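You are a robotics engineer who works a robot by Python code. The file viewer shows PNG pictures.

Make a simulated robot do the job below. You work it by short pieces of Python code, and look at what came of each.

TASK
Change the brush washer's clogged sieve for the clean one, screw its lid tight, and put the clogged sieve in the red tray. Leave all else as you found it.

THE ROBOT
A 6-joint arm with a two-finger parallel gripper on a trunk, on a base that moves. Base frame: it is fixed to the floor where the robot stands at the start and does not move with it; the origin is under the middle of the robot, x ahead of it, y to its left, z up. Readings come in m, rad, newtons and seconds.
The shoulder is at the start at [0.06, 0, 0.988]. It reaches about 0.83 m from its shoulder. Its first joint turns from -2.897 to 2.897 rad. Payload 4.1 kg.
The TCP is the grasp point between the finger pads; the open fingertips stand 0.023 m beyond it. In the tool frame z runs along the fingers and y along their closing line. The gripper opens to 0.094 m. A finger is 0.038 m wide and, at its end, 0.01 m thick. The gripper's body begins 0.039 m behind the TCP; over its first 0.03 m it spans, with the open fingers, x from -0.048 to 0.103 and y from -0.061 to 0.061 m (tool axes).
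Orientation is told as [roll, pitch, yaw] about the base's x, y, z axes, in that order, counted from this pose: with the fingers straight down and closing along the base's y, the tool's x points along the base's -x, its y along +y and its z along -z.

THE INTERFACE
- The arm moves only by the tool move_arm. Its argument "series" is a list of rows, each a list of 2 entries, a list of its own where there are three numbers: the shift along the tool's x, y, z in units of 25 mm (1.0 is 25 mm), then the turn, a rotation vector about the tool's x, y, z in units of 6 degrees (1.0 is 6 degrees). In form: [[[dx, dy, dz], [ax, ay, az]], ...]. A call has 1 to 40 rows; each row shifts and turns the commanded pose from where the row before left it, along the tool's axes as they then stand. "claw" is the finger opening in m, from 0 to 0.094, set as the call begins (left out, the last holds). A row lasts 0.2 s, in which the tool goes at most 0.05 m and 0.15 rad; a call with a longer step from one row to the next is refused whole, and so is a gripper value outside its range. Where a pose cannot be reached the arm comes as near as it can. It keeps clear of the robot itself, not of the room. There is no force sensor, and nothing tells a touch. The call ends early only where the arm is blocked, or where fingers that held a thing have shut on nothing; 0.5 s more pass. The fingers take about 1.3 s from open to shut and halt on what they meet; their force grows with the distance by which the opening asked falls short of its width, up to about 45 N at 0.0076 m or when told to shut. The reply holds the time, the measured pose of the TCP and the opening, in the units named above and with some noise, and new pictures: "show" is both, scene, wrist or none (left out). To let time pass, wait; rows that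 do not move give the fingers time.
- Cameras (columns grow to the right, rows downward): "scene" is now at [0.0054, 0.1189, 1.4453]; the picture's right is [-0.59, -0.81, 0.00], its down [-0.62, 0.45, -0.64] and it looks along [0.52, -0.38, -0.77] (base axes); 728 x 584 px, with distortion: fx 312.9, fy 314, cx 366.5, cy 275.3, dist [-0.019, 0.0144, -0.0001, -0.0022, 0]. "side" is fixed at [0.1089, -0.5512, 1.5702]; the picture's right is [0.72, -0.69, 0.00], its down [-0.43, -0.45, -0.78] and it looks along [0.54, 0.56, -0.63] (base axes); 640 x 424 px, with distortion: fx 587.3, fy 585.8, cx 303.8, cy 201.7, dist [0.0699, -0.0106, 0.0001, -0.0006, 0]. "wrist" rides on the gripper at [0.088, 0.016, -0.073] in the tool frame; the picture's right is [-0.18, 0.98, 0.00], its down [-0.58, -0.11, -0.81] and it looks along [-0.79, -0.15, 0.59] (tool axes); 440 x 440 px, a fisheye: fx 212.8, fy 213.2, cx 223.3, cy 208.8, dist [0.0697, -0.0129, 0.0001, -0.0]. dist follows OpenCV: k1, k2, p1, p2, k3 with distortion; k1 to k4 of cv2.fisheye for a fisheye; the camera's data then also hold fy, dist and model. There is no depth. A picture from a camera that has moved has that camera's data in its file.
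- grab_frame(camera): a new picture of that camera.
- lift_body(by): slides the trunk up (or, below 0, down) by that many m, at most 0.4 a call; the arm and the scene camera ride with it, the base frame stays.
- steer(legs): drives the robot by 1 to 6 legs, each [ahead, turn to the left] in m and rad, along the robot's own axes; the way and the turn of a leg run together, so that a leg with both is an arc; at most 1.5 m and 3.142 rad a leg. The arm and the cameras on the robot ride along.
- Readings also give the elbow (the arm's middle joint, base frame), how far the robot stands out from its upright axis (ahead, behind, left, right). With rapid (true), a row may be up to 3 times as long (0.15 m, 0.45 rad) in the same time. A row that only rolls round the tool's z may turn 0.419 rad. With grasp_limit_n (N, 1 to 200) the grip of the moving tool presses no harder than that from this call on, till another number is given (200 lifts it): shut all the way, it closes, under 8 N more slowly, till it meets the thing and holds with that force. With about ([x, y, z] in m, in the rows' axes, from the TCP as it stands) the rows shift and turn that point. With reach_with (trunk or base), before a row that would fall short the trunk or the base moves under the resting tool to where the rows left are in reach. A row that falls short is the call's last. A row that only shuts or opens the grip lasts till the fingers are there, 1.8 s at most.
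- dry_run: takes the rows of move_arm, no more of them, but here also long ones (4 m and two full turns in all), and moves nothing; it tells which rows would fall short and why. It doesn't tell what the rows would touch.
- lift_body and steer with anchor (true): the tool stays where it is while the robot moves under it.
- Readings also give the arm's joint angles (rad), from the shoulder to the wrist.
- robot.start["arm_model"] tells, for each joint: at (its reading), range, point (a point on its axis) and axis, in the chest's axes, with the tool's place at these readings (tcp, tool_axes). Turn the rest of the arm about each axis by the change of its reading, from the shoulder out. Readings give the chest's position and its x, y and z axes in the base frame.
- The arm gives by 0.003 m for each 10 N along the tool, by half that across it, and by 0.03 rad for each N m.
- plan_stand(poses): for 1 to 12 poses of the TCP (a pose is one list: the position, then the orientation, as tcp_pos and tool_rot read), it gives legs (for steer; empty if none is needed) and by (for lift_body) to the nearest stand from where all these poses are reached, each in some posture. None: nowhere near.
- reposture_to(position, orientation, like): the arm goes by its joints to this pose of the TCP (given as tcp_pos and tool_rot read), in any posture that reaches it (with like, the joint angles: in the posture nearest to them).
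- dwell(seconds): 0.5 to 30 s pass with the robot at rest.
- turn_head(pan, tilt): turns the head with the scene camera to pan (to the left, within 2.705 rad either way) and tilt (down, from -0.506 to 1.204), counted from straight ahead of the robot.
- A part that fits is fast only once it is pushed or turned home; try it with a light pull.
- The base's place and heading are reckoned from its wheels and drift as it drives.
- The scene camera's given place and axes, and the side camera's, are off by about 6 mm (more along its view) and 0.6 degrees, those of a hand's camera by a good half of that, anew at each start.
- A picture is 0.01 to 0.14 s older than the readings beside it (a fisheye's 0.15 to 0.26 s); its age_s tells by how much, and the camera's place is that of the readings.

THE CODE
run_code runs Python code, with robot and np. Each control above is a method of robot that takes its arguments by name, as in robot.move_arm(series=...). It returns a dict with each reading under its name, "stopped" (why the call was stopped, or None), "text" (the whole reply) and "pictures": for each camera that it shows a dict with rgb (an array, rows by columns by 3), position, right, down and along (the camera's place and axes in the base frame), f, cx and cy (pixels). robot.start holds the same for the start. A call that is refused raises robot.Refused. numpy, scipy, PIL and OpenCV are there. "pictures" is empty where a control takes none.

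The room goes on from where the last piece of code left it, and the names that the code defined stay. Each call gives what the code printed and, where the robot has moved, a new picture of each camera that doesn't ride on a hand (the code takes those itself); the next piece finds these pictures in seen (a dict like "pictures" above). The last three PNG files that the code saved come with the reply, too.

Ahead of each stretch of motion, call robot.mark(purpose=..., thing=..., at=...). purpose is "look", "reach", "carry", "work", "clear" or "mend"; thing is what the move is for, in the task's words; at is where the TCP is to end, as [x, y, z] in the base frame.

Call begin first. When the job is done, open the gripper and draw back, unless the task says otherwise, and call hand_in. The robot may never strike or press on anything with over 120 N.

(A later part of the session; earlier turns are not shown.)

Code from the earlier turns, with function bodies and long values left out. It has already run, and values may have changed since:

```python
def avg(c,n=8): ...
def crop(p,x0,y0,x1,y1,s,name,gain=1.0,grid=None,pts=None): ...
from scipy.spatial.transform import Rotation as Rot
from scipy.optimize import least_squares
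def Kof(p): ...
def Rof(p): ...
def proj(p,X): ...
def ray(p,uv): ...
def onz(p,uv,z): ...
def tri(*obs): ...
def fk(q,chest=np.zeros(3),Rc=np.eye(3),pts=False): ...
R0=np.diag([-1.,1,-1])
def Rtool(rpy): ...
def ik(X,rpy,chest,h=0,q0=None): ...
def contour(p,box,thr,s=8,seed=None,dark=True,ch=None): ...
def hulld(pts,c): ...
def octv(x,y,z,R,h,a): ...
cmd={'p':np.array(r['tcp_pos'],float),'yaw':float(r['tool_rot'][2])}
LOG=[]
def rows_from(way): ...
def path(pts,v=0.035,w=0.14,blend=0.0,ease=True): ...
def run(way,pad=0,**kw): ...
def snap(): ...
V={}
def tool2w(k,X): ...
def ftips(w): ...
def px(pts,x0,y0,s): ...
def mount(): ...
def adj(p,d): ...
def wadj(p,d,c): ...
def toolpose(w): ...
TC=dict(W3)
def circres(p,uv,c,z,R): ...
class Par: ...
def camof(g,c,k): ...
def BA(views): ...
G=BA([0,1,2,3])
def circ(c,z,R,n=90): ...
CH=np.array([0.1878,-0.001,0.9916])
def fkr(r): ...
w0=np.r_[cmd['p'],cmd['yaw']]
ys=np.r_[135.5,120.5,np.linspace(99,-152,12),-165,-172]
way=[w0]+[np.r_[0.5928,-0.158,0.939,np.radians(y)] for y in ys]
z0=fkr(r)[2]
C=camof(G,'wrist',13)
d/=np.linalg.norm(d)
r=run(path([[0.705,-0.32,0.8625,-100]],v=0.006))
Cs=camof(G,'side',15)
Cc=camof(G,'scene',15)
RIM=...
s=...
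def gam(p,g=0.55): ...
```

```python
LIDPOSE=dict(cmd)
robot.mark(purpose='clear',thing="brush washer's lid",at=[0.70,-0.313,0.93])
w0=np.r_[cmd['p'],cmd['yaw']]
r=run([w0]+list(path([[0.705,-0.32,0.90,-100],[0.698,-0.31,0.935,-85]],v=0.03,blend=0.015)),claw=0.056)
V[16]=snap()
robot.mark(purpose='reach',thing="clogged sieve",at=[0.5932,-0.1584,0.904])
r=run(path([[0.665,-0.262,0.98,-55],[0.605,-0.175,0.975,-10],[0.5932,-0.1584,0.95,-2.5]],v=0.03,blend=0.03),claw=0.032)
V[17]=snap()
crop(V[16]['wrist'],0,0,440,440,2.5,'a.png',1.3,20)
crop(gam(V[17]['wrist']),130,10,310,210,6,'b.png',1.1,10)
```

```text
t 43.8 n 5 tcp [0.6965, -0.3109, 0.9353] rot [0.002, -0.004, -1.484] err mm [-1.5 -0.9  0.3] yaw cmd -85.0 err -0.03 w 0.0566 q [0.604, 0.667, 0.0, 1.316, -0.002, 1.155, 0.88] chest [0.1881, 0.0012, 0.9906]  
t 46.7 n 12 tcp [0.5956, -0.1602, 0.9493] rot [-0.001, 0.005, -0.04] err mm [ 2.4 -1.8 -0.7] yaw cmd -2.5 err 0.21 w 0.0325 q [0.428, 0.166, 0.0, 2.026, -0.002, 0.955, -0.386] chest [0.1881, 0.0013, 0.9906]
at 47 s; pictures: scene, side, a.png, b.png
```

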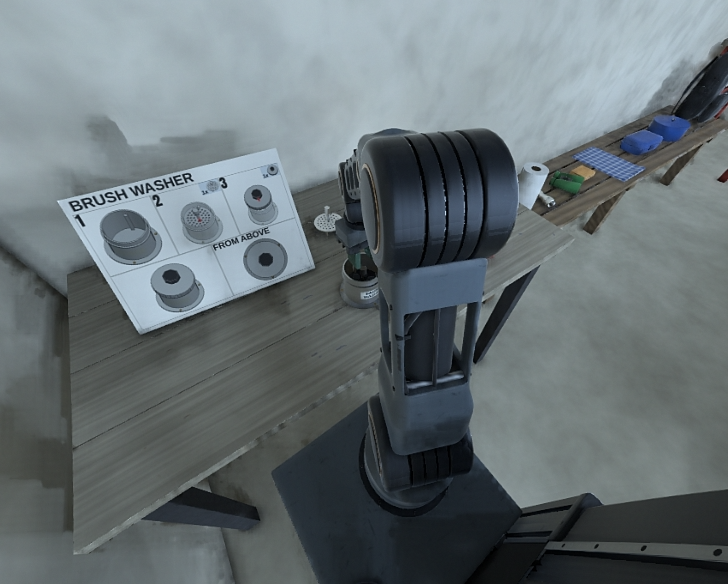

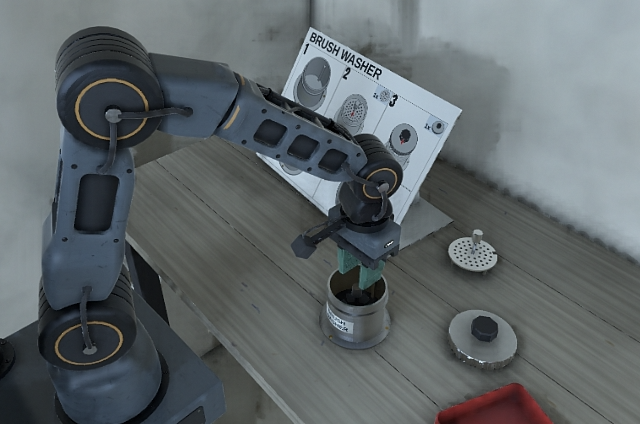

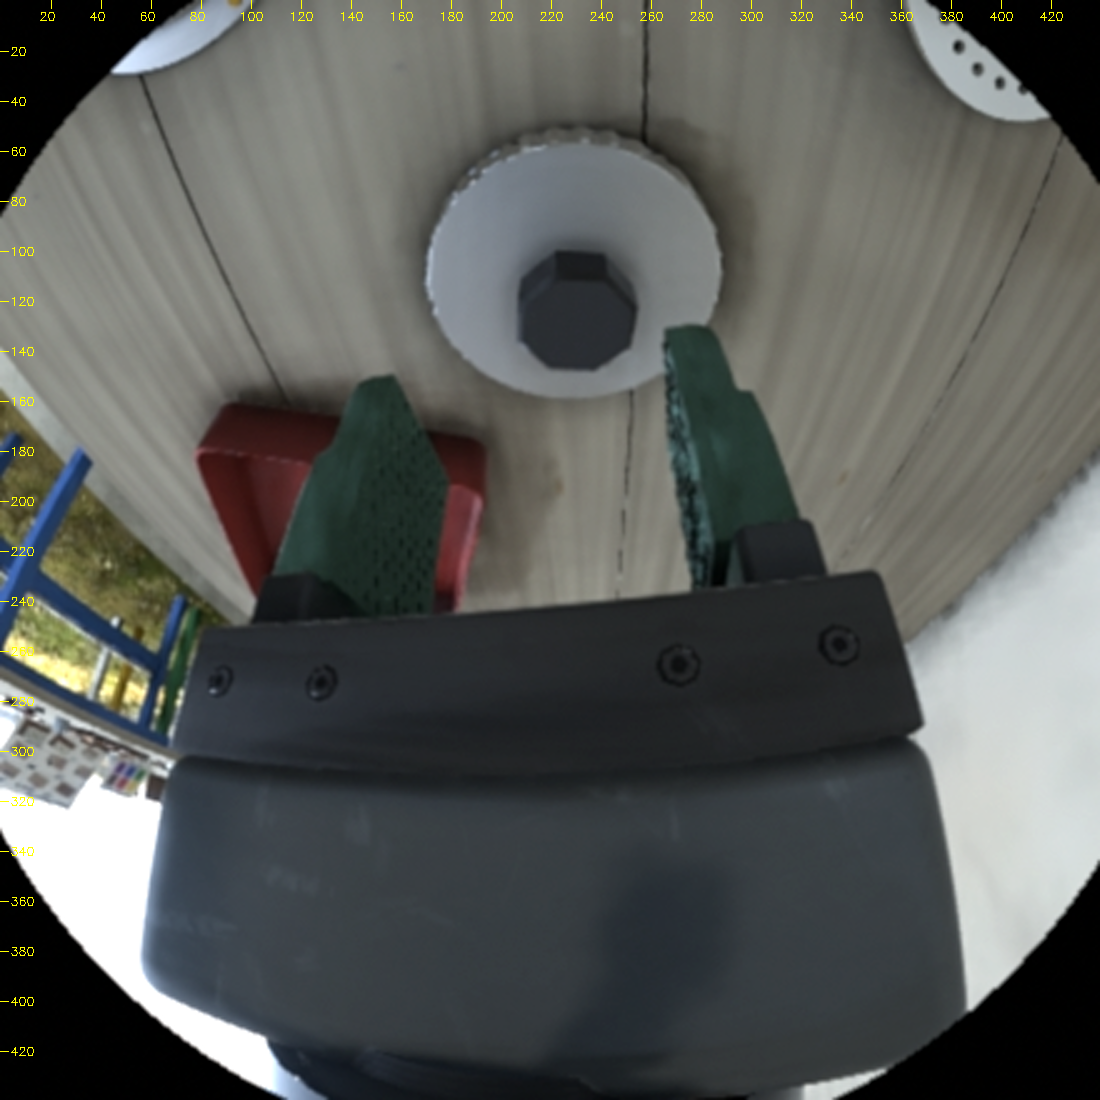

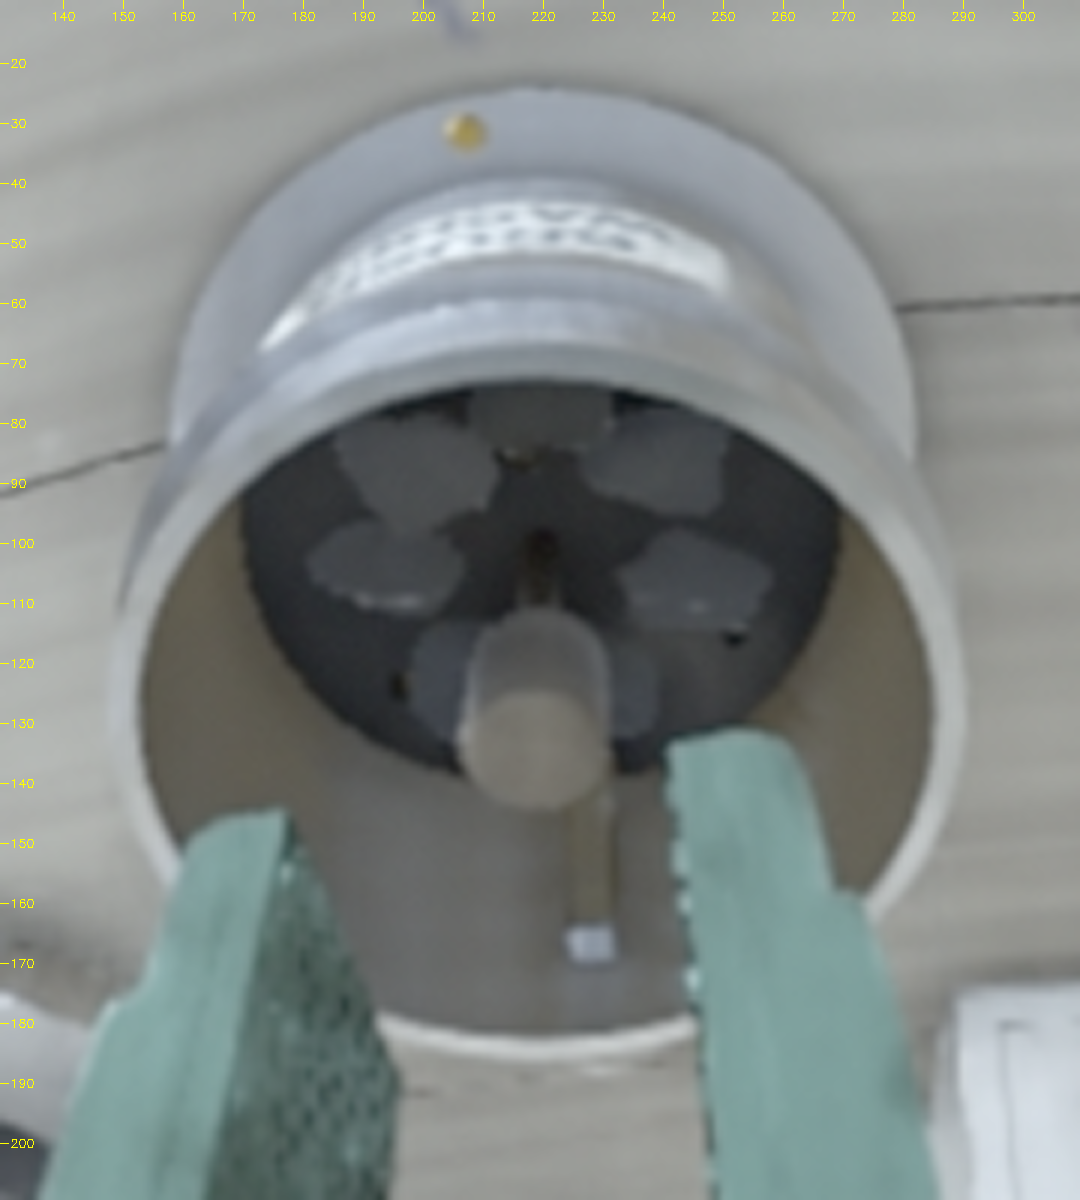

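```python
from scipy.ndimage import map_coordinates, gaussian_filter
def edge_circle(p,c,z,R,angs,sign,span=0.0025,ch=None,minmag=3):
    """subpixel edge pixels near a projected circle; sign=+1: brighter outward"""
    g=gaussian_filter(p['rgbf'].mean(2) if ch is None else ch,0.5); out=[]
    for a in np.radians(angs):
        rr=np.linspace(R-span,R+span,61); uv=proj(p,np.c_[c[0]+rr*np.cos(a),c[1]+rr*np.sin(a),np.full(61,z)])
        v=map_coordinates(g,uv.T[::-1],order=3); d=np.gradient(v)*sign/np.linalg.norm(uv[1]-uv[0]); i=np.argmax(d)
        if 2<i<58 and d[i]>minmag: out.append(uv[i])
    return np.array(out)
def fitc(p,uv,z=None,R=None,c0=(0.594,-0.159)):
    if z is not None: s=least_squares(lambda v:circres(p,uv,v[:2],z,v[2]),[*c0,0.04],loss='soft_l1',f_scale=0.3,x_scale=1e-3)
    else: s=least_squares(lambda v:circres(p,uv,v[:2],v[2],R),[*c0,0.88],loss='soft_l1',f_scale=0.3,x_scale=1e-3)
    return s.x,round(float(np.median(abs(s.fun))),2),len(uv)
C=camof(G,'wrist',17); print('fk',fkr(V[17]['r']),'cam',toolpose(V[17]['wrist'])[0])
inn=px([(530,378),(400,400),(280,460),(190,555),(140,700),(170,850),(530,1040),(420,1025),(650,1028),(890,870),(932,720),(900,590),(800,475),(680,405)],130,10,6)
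v,*_=fitc(C,inn,z=0.9032);print(v)
A=np.r_[np.arange(65,305,4),np.arange(-15,22,4)]
ein=edge_circle(C,v,0.9032,v[2],A,1,0.0015); print('inner',fitc(C,ein,z=0.9032)); vin=fitc(C,ein,z=0.9032)[0]
disc=px([(241,510),(250,580),(285,660),(350,730),(430,768),(640,772),(770,695),(825,600),(840,520)],130,10,6)
for z in(0.842,0.845,0.848): print('disc',z,fitc(C,disc,z=z))
head=px([(535,688),(480,705),(460,745),(480,790),(535,810),(590,790),(611,745),(590,705)],130,10,6); print('head',fitc(C,head,z=0.9))
rib=px([(567,926),(614,926),(614,963),(569,963)],130,10,6)
for z in (0.885,0.8867,0.889):
    X=onz(C,rib,z)[:,:2]-vin[:2]; print(z,np.linalg.norm(X,axis=1),np.degrees(np.arctan2(X[:,1],X[:,0])))
print('cam yaw',np.degrees(Rot.from_matrix(toolpose(V[17]['wrist'])[1]@R0.T).as_euler('xyz')))
for n in 'ABC': X=G['screw'+n][:2]-G['c']; print(n,np.degrees(np.arctan2(X[1],X[0])))
X=onz(C,px([(466,131)],130,10,6),0.8215)[:2]-vin[:2];print(np.degrees(np.arctan2(X[1],X[0])))
crop(gam(V[17]['wrist']),195,95,250,180,12,'b.png',1.6,10)
```

```text
fk [ 0.5946 -0.1595  0.9469] cam [ 0.5951 -0.1593  0.9495]
[ 0.5935 -0.1576  0.0429]
inner (array([ 0.5933, -0.1575,  0.043 ]), 0.08, 64)
disc 0.842 (array([ 0.5966, -0.1585,  0.0435]), 0.16, 9)
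disc 0.845 (array([ 0.5952, -0.1582,  0.0427]), 0.16, 9)
disc 0.848 (array([ 0.5938, -0.1578,  0.042 ]), 0.16, 9)
head (array([ 0.5928, -0.1575,  0.0082]), 0.09, 8)
0.885 [0.0394 0.0405 0.0475 0.0465] [-8.0388  1.2368 -0.6611 -8.4528]
0.8867 [0.0379 0.039  0.0459 0.0449] [-7.847   1.6651 -0.3388 -8.3007]
0.889 [0.0358 0.0369 0.0437 0.0427] [-7.5614  2.3004  0.1352 -8.0765]
cam yaw [ 0.0771  0.1881 -2.441 ]
A 176.61516514904164
B -62.26441088219053
C 56.862935384548834
177.47642968918595
at 47 s; pictures: b.png
```

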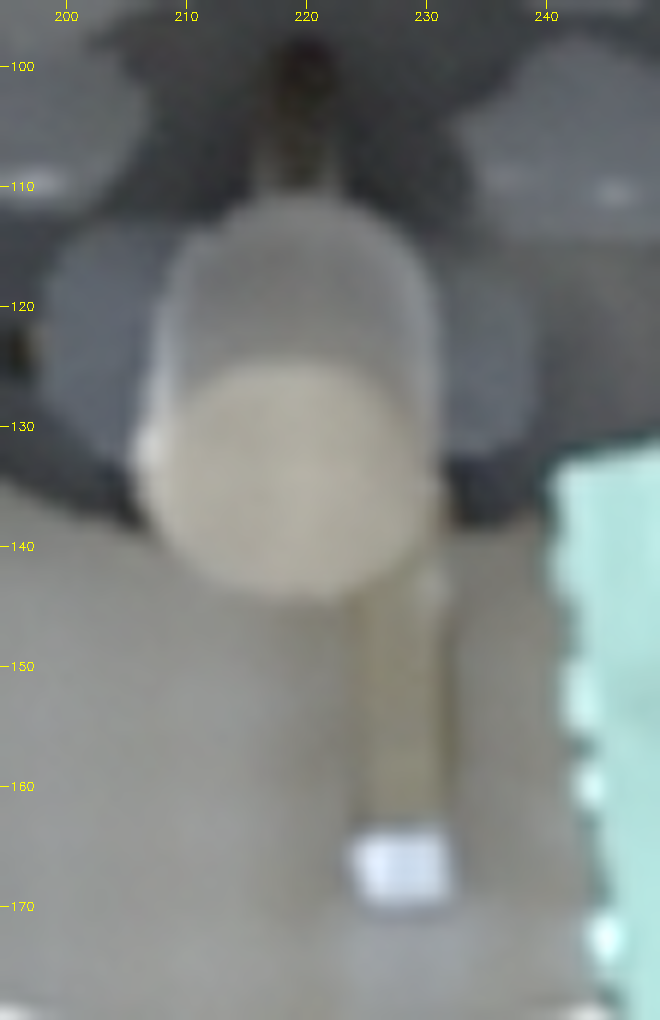

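```python
def TCam(k):
    """wrist camera in a tool-fixed frame that equals base axes at yaw 0 (origin TCP)"""
    T=adj(TC,G['wrist']); q=dict(V[k]['wrist']); q['position']=R0@T['position']; q['right'],q['down'],q['along']=Rof(T)@R0.T; return q
for k in (4,5,6,7,8,9,10,12,13,14):
    T=TCam(k); A=np.arange(100,262,3)
    e=np.r_[edge_circle(T,(0,0),-0.025,0.05,A,1,0.002,minmag=2).reshape(-1,2)]
    print(k,fitc(T,e,z=-0.025,c0=(0,0)))
r=run(path([[0.5929,-0.1581,0.9045,-2.9]],v=0.018)); print(fkr(r))
V[18]=snap()
crop(gam(V[18]['wrist']),110,30,330,260,5,'b.png',1.1,10)
crop(V[18]['side'],305,230,415,360,7,'c.png',1.5,10)
```

```text
4 (array([-0.0015,  0.0001,  0.0486]), 0.13, 49)
5 (array([0.0021, 0.0005, 0.0514]), 0.4, 44)
6 (array([0.0004, 0.0003, 0.0497]), 0.11, 48)
7 (array([0.    , 0.0002, 0.0495]), 0.14, 44)
8 (array([-0.0025, -0.0001,  0.0487]), 0.17, 49)
9 (array([-0.002 ,  0.0007,  0.049 ]), 0.15, 40)
10 (array([-0.0015,  0.0002,  0.0496]), 0.12, 43)
12 (array([0.0021, 0.0004, 0.0516]), 0.2, 34)
13 (array([ 0.0014, -0.0006,  0.0515]), 0.3, 39)
14 (array([-0.0016,  0.0003,  0.0485]), 0.21, 44)
t 48.0 n 4 tcp [0.5951, -0.1585, 0.9032] rot [-0.002, 0.004, -0.046] err mm [ 2.2 -0.4 -1.3] yaw cmd -2.9 err 0.26 w 0.0325 q [0.428, 0.248, 0.0, 2.075, -0.002, 0.824, -0.384] chest [0.1881, 0.0013, 0.9906]  
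[ 0.5948 -0.1596  0.9017]
at 48 s; pictures: scene, side, b.png, c.png
```

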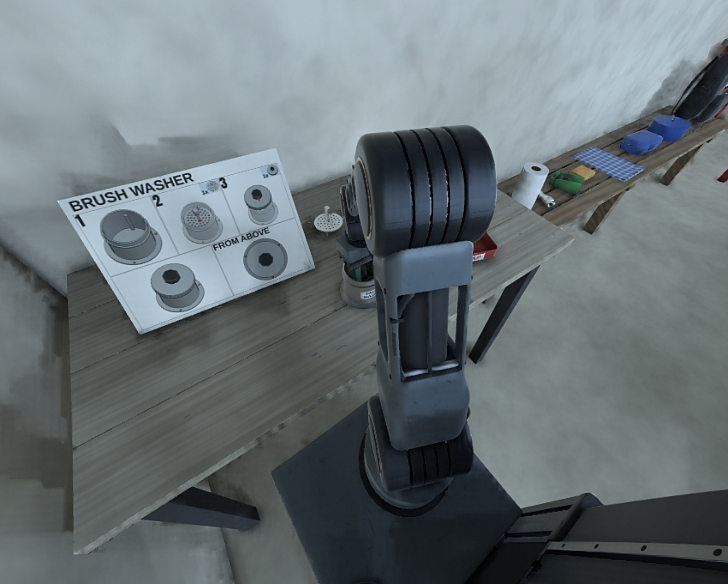

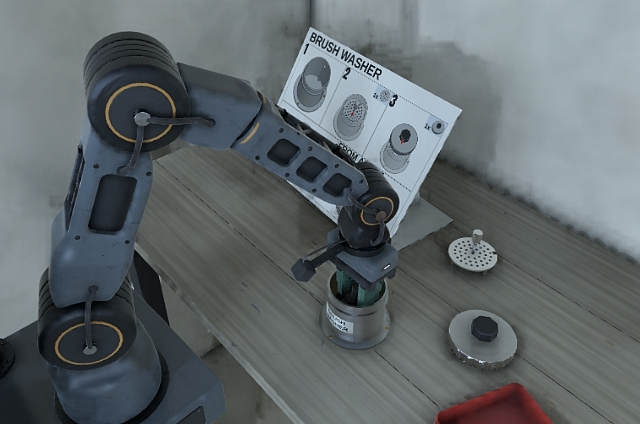

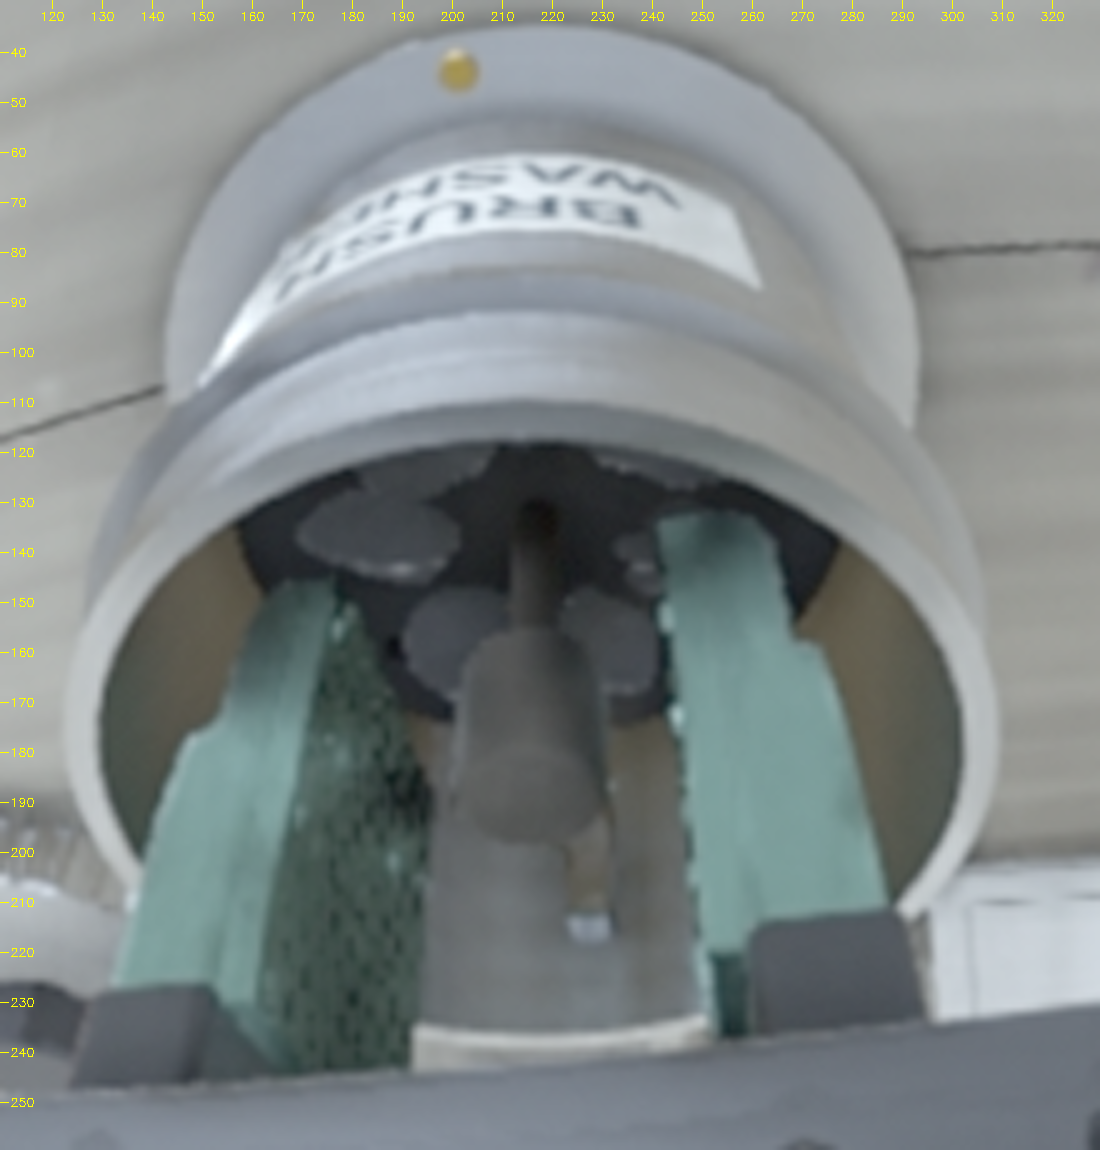

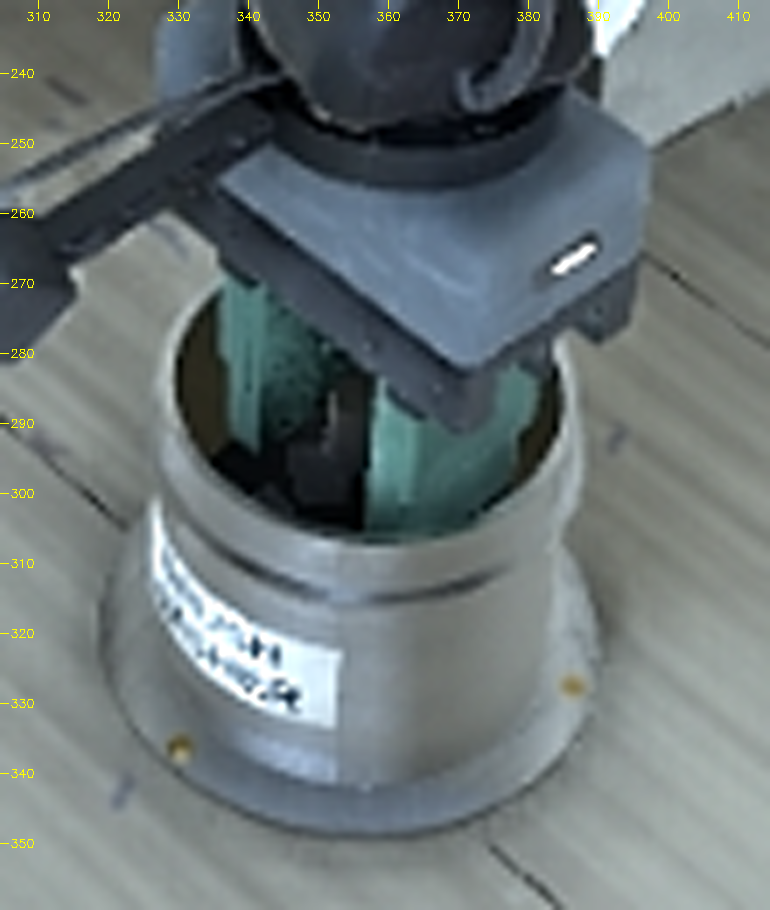

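```python
T=TCam(18)
inn=px([(530,440),(400,455),(240,522),(140,620),(102,740),(125,850),(550,1037),(440,1025),(680,1020),(920,860),(962,720),(935,630),(840,535),(700,462)],110,30,5)
v=fitc(T,inn,z=0,c0=(0,0))[0];print(v)
def potfit(k,c0,z0,A,R=0.043):
    T=TCam(k); v=np.r_[c0,z0]
    for it in range(2):
        e=edge_circle(T,v,v[2],R,A,1,0.0015)
        s=least_squares(lambda v:circres(T,e,v[:2],v[2],R),v,loss='soft_l1',f_scale=0.3,x_scale=1e-3); v=s.x
    return v,round(float(np.median(abs(s.fun))),2),len(e)
print(potfit(18,v[:2],0,np.r_[np.arange(60,300,4),np.arange(-20,15,4)]))
print(potfit(17,(-0.0018,0.0018),-0.046,np.r_[np.arange(65,300,4),np.arange(-20,15,4)]))
head=px([(530,748),(475,765),(455,795),(480,828),(530,843),(585,825),(605,790),(585,762)],110,30,5); print('head',fitc(T,head,z=-0.003,c0=(0,0)))
```

```text
[0.0001 0.0006 0.0439]
(array([-0.0019,  0.0007,  0.0016]), 0.24, 63)
(array([-0.0019,  0.0017, -0.046 ]), 0.06, 64)
head (array([-0.0013,  0.0006,  0.0075]), 0.22, 8)
at 48 s; pictures: none, as the robot has not moved
```

```python
r=run([],pad=1,claw=0.0,grasp_limit_n=30); print(fkr(r))
V[19]=snap()
assert 0.011<r['gripper_width']<0.019
robot.mark(purpose='carry',thing="clogged sieve",at=[0.555,-0.458,0.903])
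r=run(path([[0.5932,-0.1584,0.965,-2.9]],v=0.012)); print(fkr(r))
V[20]=snap()
crop(gam(V[20]['wrist']),110,10,330,240,5,'b.png',1.1,10)
crop(V[20]['side'],305,230,415,360,7,'c.png',1.7,10)
crop(V[20]['scene'],325,220,400,320,9,'a.png',1.7,10)
```

```text
t 49.1 n 1 tcp [0.5951, -0.1584, 0.9032] rot [0.0, 0.007, -0.048] err mm [ 2.2 -0.3 -1.3] yaw cmd -2.9 err 0.15 w 0.0151 q [0.428, 0.248, 0.0, 2.075, -0.002, 0.822, -0.38] chest [0.1881, 0.0013, 0.9906]  
[ 0.5951 -0.1597  0.9017]
t 50.9 n 7 tcp [0.594, -0.1589, 0.9626] rot [0.0, 0.007, -0.049] err mm [ 0.8 -0.5 -2.4] yaw cmd -2.9 err 0.09 w 0.015 q [0.428, 0.143, 0.0, 2.005, -0.002, 0.998, -0.379] chest [0.1882, 0.001, 0.9915]  
[ 0.5948 -0.1596  0.962 ]
at 51 s; pictures: scene, side, b.png, c.png, a.png
```

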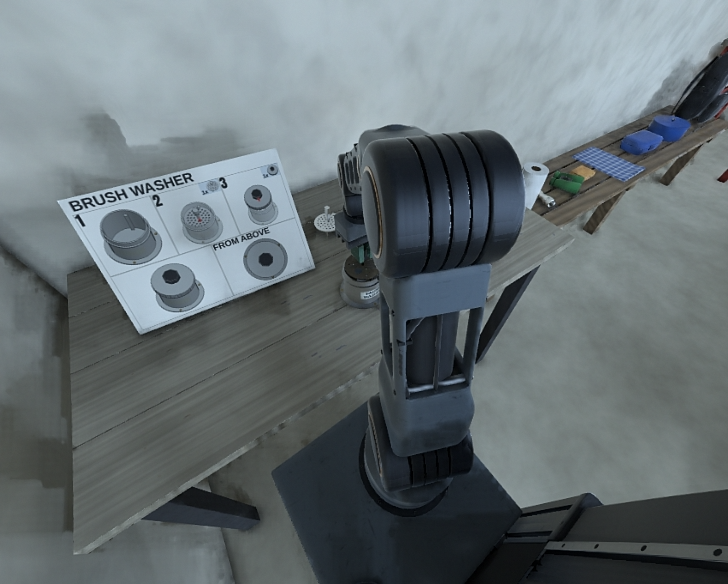

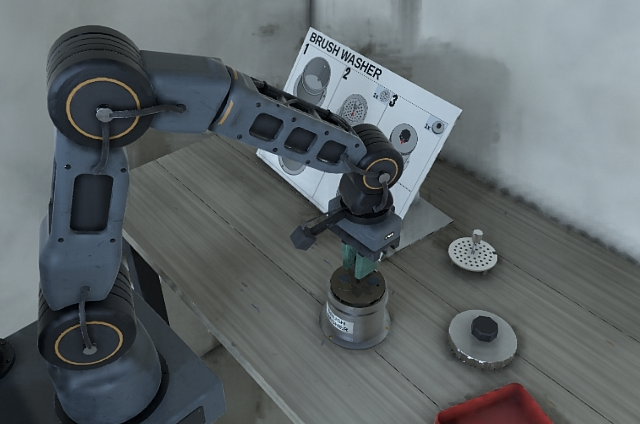

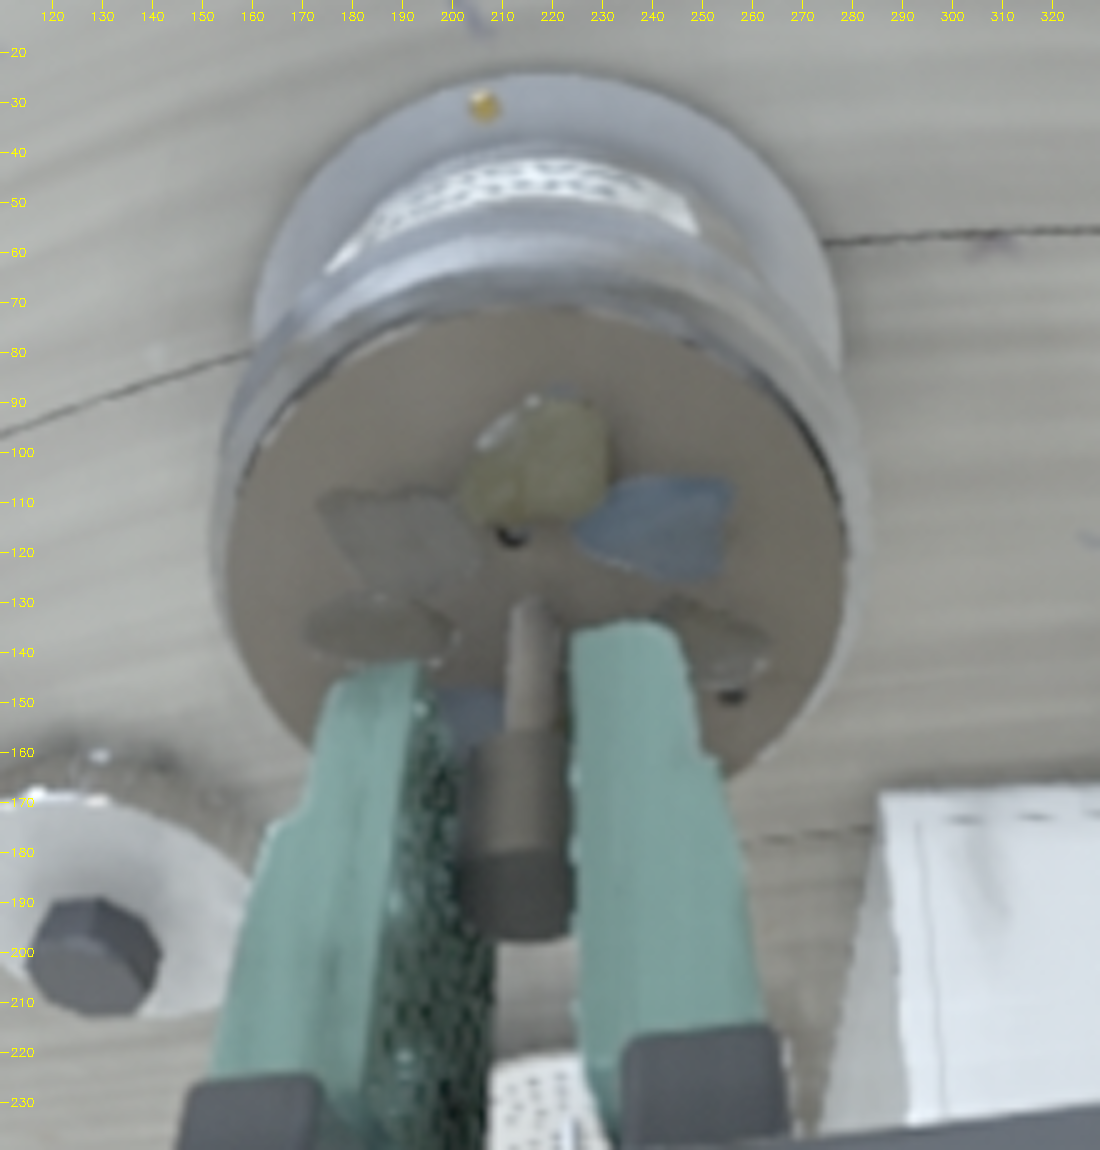

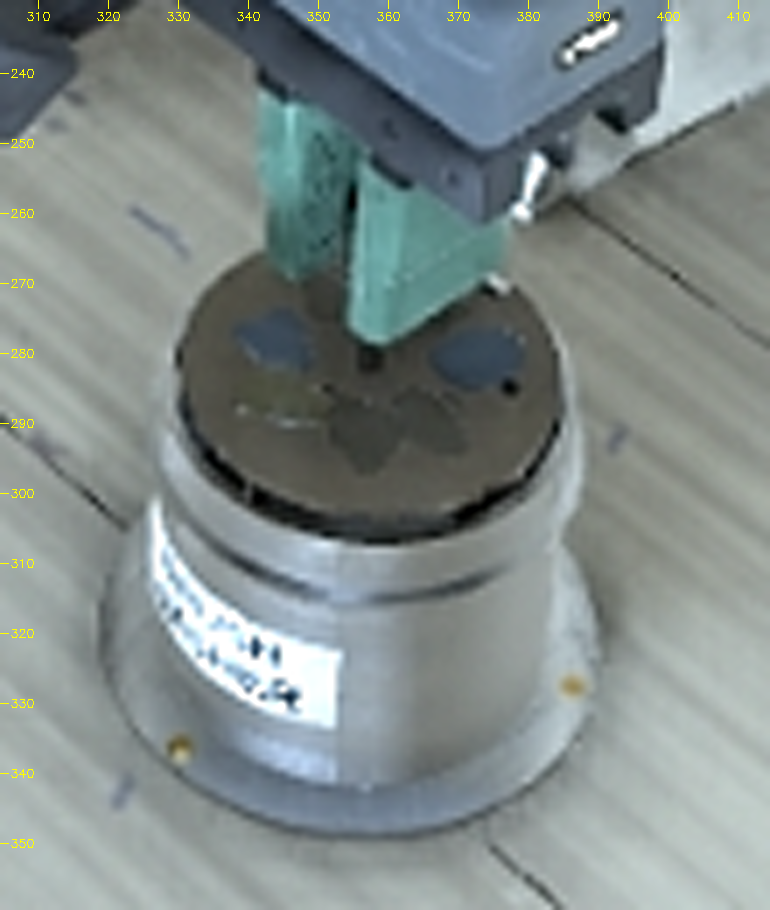

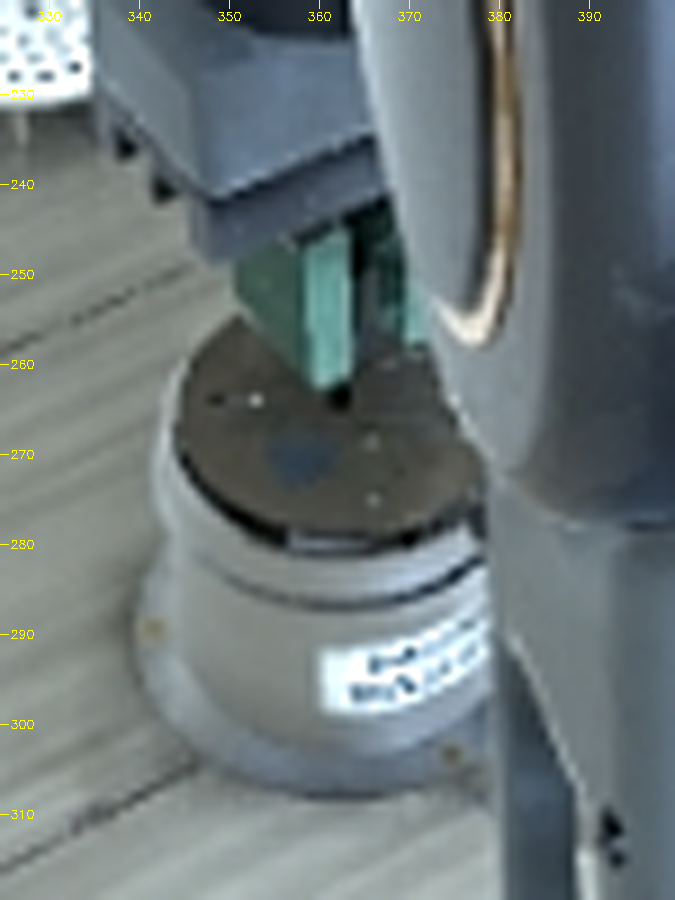

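```python
c1=camof(G,'wrist',1);c2=camof(G,'wrist',2);cs=camof(G,'scene',14)
a=onz(c1,px([(297,320),(588,345),(550,497)],0,0,2.5),0.858); b=onz(c2,px([(508,441),(460,572),(612,598),(708,484)],0,0,2.5),0.858)
c=onz(cs,[(474,216),(498,248)],0.858)
print(a,b,c,sep='\n'); tc=b.mean(0); print(tc,(a[0]+a[2])/2)
assert np.linalg.norm(tc[:2]-[0.555,-0.46])<0.02
r=run(path([[0.5932,-0.1584,1.03,-2.9],[tc[0],tc[1],1.0,-20],[tc[0],tc[1],0.912,-20]],v=0.03,blend=0.035)); print(fkr(r))
r=run(path([[tc[0],tc[1],0.9015,-20]],v=0.006)); print(fkr(r))
V[21]=snap()
crop(gam(V[21]['wrist'],0.7),0,0,440,300,2.5,'a.png',1.1,20)
crop(V[21]['side'],305,250,410,360,9,'b.png',1.8,10)
crop(V[21]['scene'],330,240,400,320,12,'c.png',1.8,10)
```

```text
[[ 0.4693 -0.5132  0.858 ]
 [ 0.5256 -0.357   0.858 ]
 [ 0.6562 -0.4059  0.858 ]]
[[ 0.5266 -0.3543  0.858 ]
 [ 0.4726 -0.5057  0.858 ]
 [ 0.6005 -0.553   0.858 ]
 [ 0.6533 -0.3949  0.858 ]]
[[ 0.5946 -0.561   0.858 ]
 [ 0.4678 -0.5113  0.858 ]]
[ 0.5633 -0.452   0.858 ] [ 0.5627 -0.4595  0.858 ]
t 54.7 n 16 tcp [0.5647, -0.4525, 0.912] rot [0.002, -0.001, -0.344] err mm [ 1.4 -0.5  0. ] yaw cmd -20.0 err 0.29 w 0.015 q [0.96, 0.719, 0.0, 1.302, 0.003, 1.119, -0.62] chest [0.1881, 0.0009, 0.9915]  
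[ 0.5648 -0.4531  0.9087]
t 55.5 n 3 tcp [0.5643, -0.4523, 0.9019] rot [0.001, -0.001, -0.344] err mm [ 1.  -0.3  0.4] yaw cmd -20.0 err 0.29 w 0.015 q [0.96, 0.733, 0.0, 1.309, 0.002, 1.1, -0.618] chest [0.1881, 0.0011, 0.9916]  
[ 0.5648 -0.4532  0.8987]
at 56 s; pictures: scene, side, a.png, b.png, c.png
```

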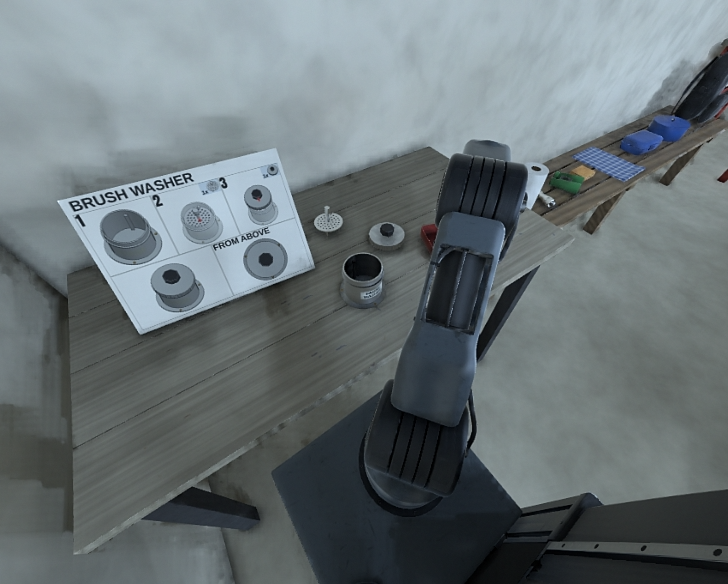

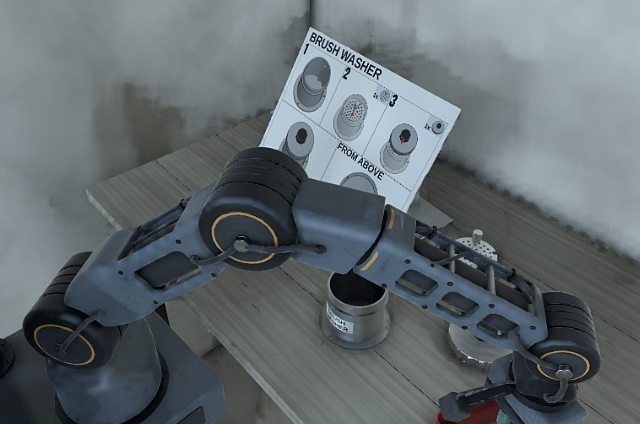

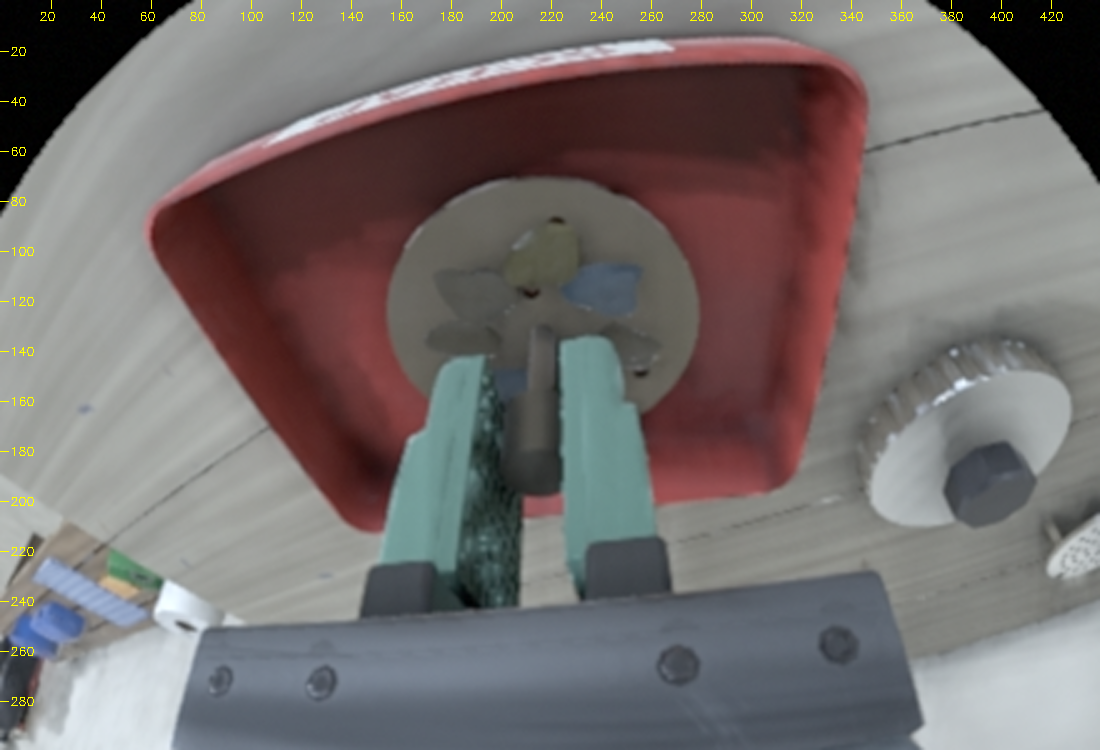

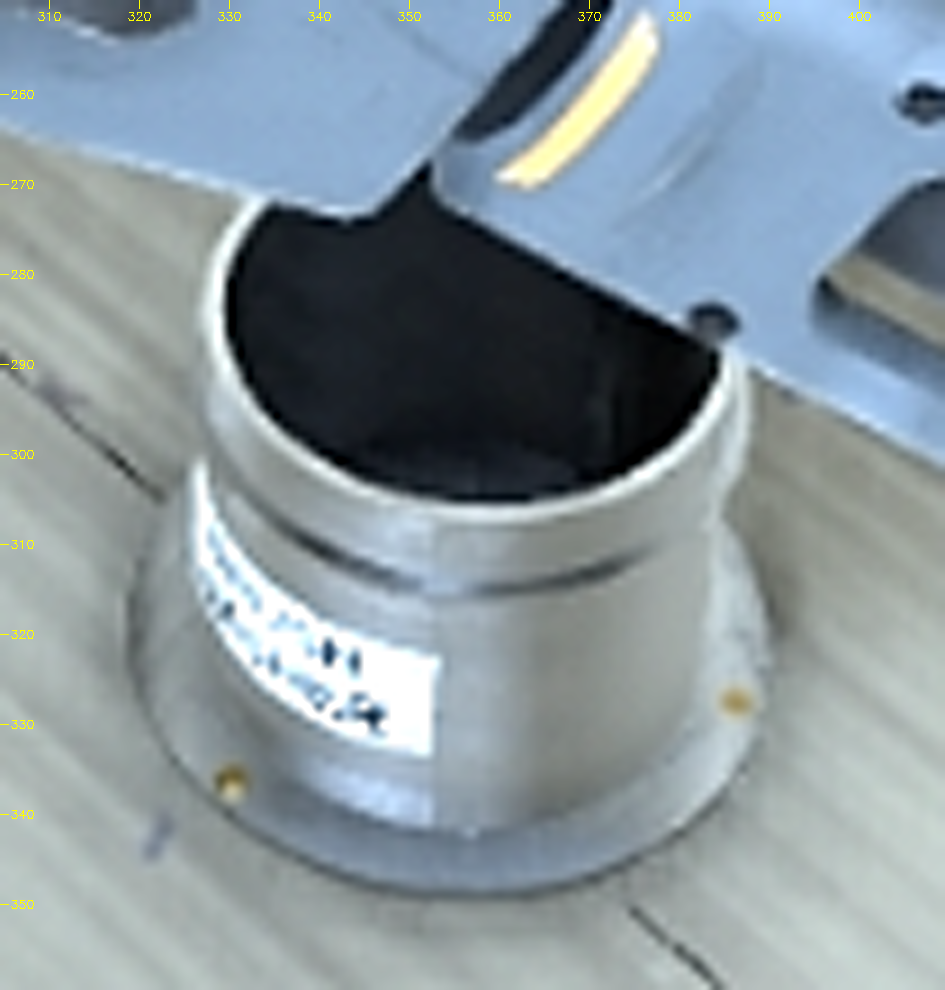

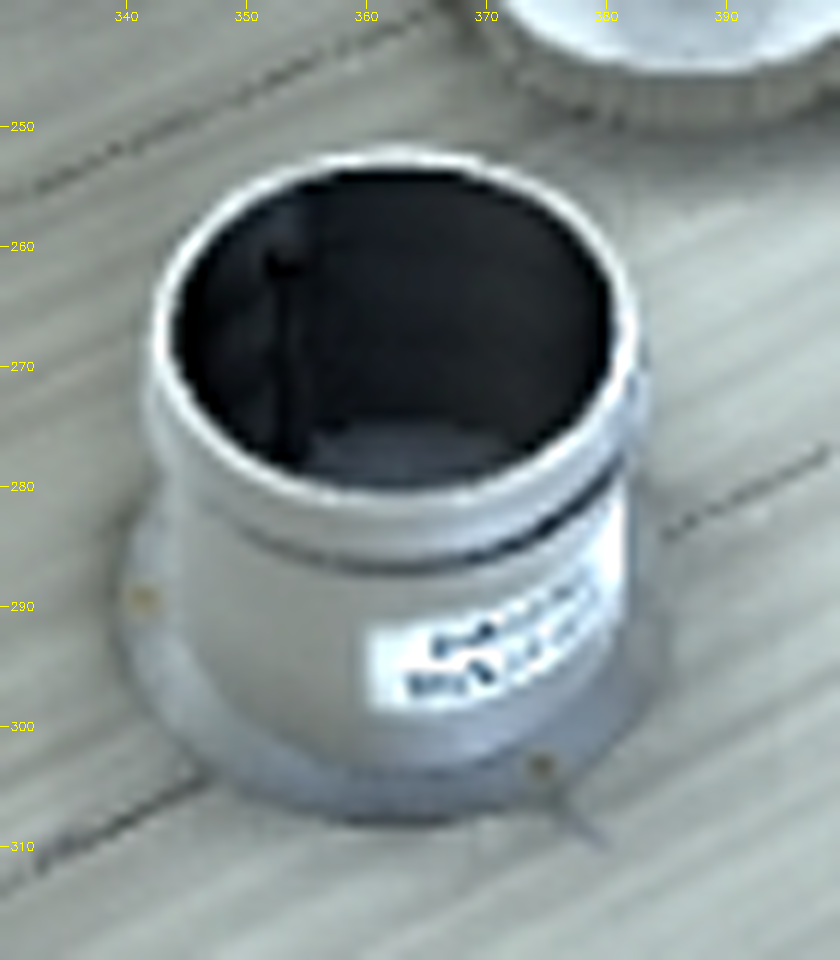

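```python
T=TCam(20)
for ph in(-50,-60,-70,-80,-90): print(ph,proj(T,[0.04*np.cos(np.radians(ph)),0.04*np.sin(np.radians(ph)),-0.056]))
for z in (0.897,0.94,0.96): print(ik(np.array([0.8435,-0.213,z]),[0,0,0.5],CH))
robot.mark(purpose='clear',thing="clogged sieve",at=[tc[0],tc[1],0.93])
w0=np.r_[cmd['p'],cmd['yaw']]
way=path([[tc[0],tc[1],0.965,-20],[0.815,-0.237,0.965,29],[0.8425,-0.2125,0.935,34]],v=0.035,blend=0.025)
print(robot.dry_run(series=rows_from(way))['text'])
r=run([w0],claw=0.036)
V[22]=snap()
robot.mark(purpose='reach',thing="clean sieve",at=[0.8435,-0.213,0.898])
r=run(way); print(fkr(r))
V[23]=snap()
crop(gam(V[22]['wrist'],0.7),0,0,440,300,2,'a.png',1.1,20)
crop(V[23]['wrist'],130,30,310,210,6,'b.png',1.2,10)
```

```text
-50 [[186.0611 165.4693]]
-60 [[178.9746 161.0408]]
-70 [[172.6574 155.6652]]
-80 [[167.299  149.3952]]
-90 [[163.1003 142.309 ]]
(array([ 0.3419,  1.0982,  0.    ,  0.652 ,  0.0001,  1.3914, -0.842 ]), np.float64(1.6547335611577269e-10))
(array([ 0.3419,  1.0942,  0.    ,  0.5325,  0.0001,  1.5149, -0.842 ]), np.float64(1.4372042678720067e-11))
(array([ 0.3419,  1.1167,  0.    ,  0.4311,  0.0001,  1.5938, -0.842 ]), np.float64(2.795188673280041e-11))
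every row is in reach
t 56.5 n 1 tcp [0.5637, -0.452, 0.9] rot [0.001, 0.0, -0.344] err mm [ 0.4 -0.  -1.5] yaw cmd -20.0 err 0.29 w 0.036 q [0.96, 0.735, 0.0, 1.311, 0.002, 1.096, -0.618] chest [0.1881, 0.0009, 0.9915]  
t 59.8 n 14 tcp [0.8445, -0.2128, 0.9321] rot [0.0, 0.005, 0.594] err mm [ 2.  -0.3 -2.9] yaw cmd 34.0 err 0.03 w 0.036 q [0.342, 1.098, 0.0, 0.555, -0.002, 1.494, -0.937] chest [0.188, 0.001, 0.9916]  
[ 0.8432 -0.2134  0.93  ]
at 60 s; pictures: scene, side, a.png, b.png
```

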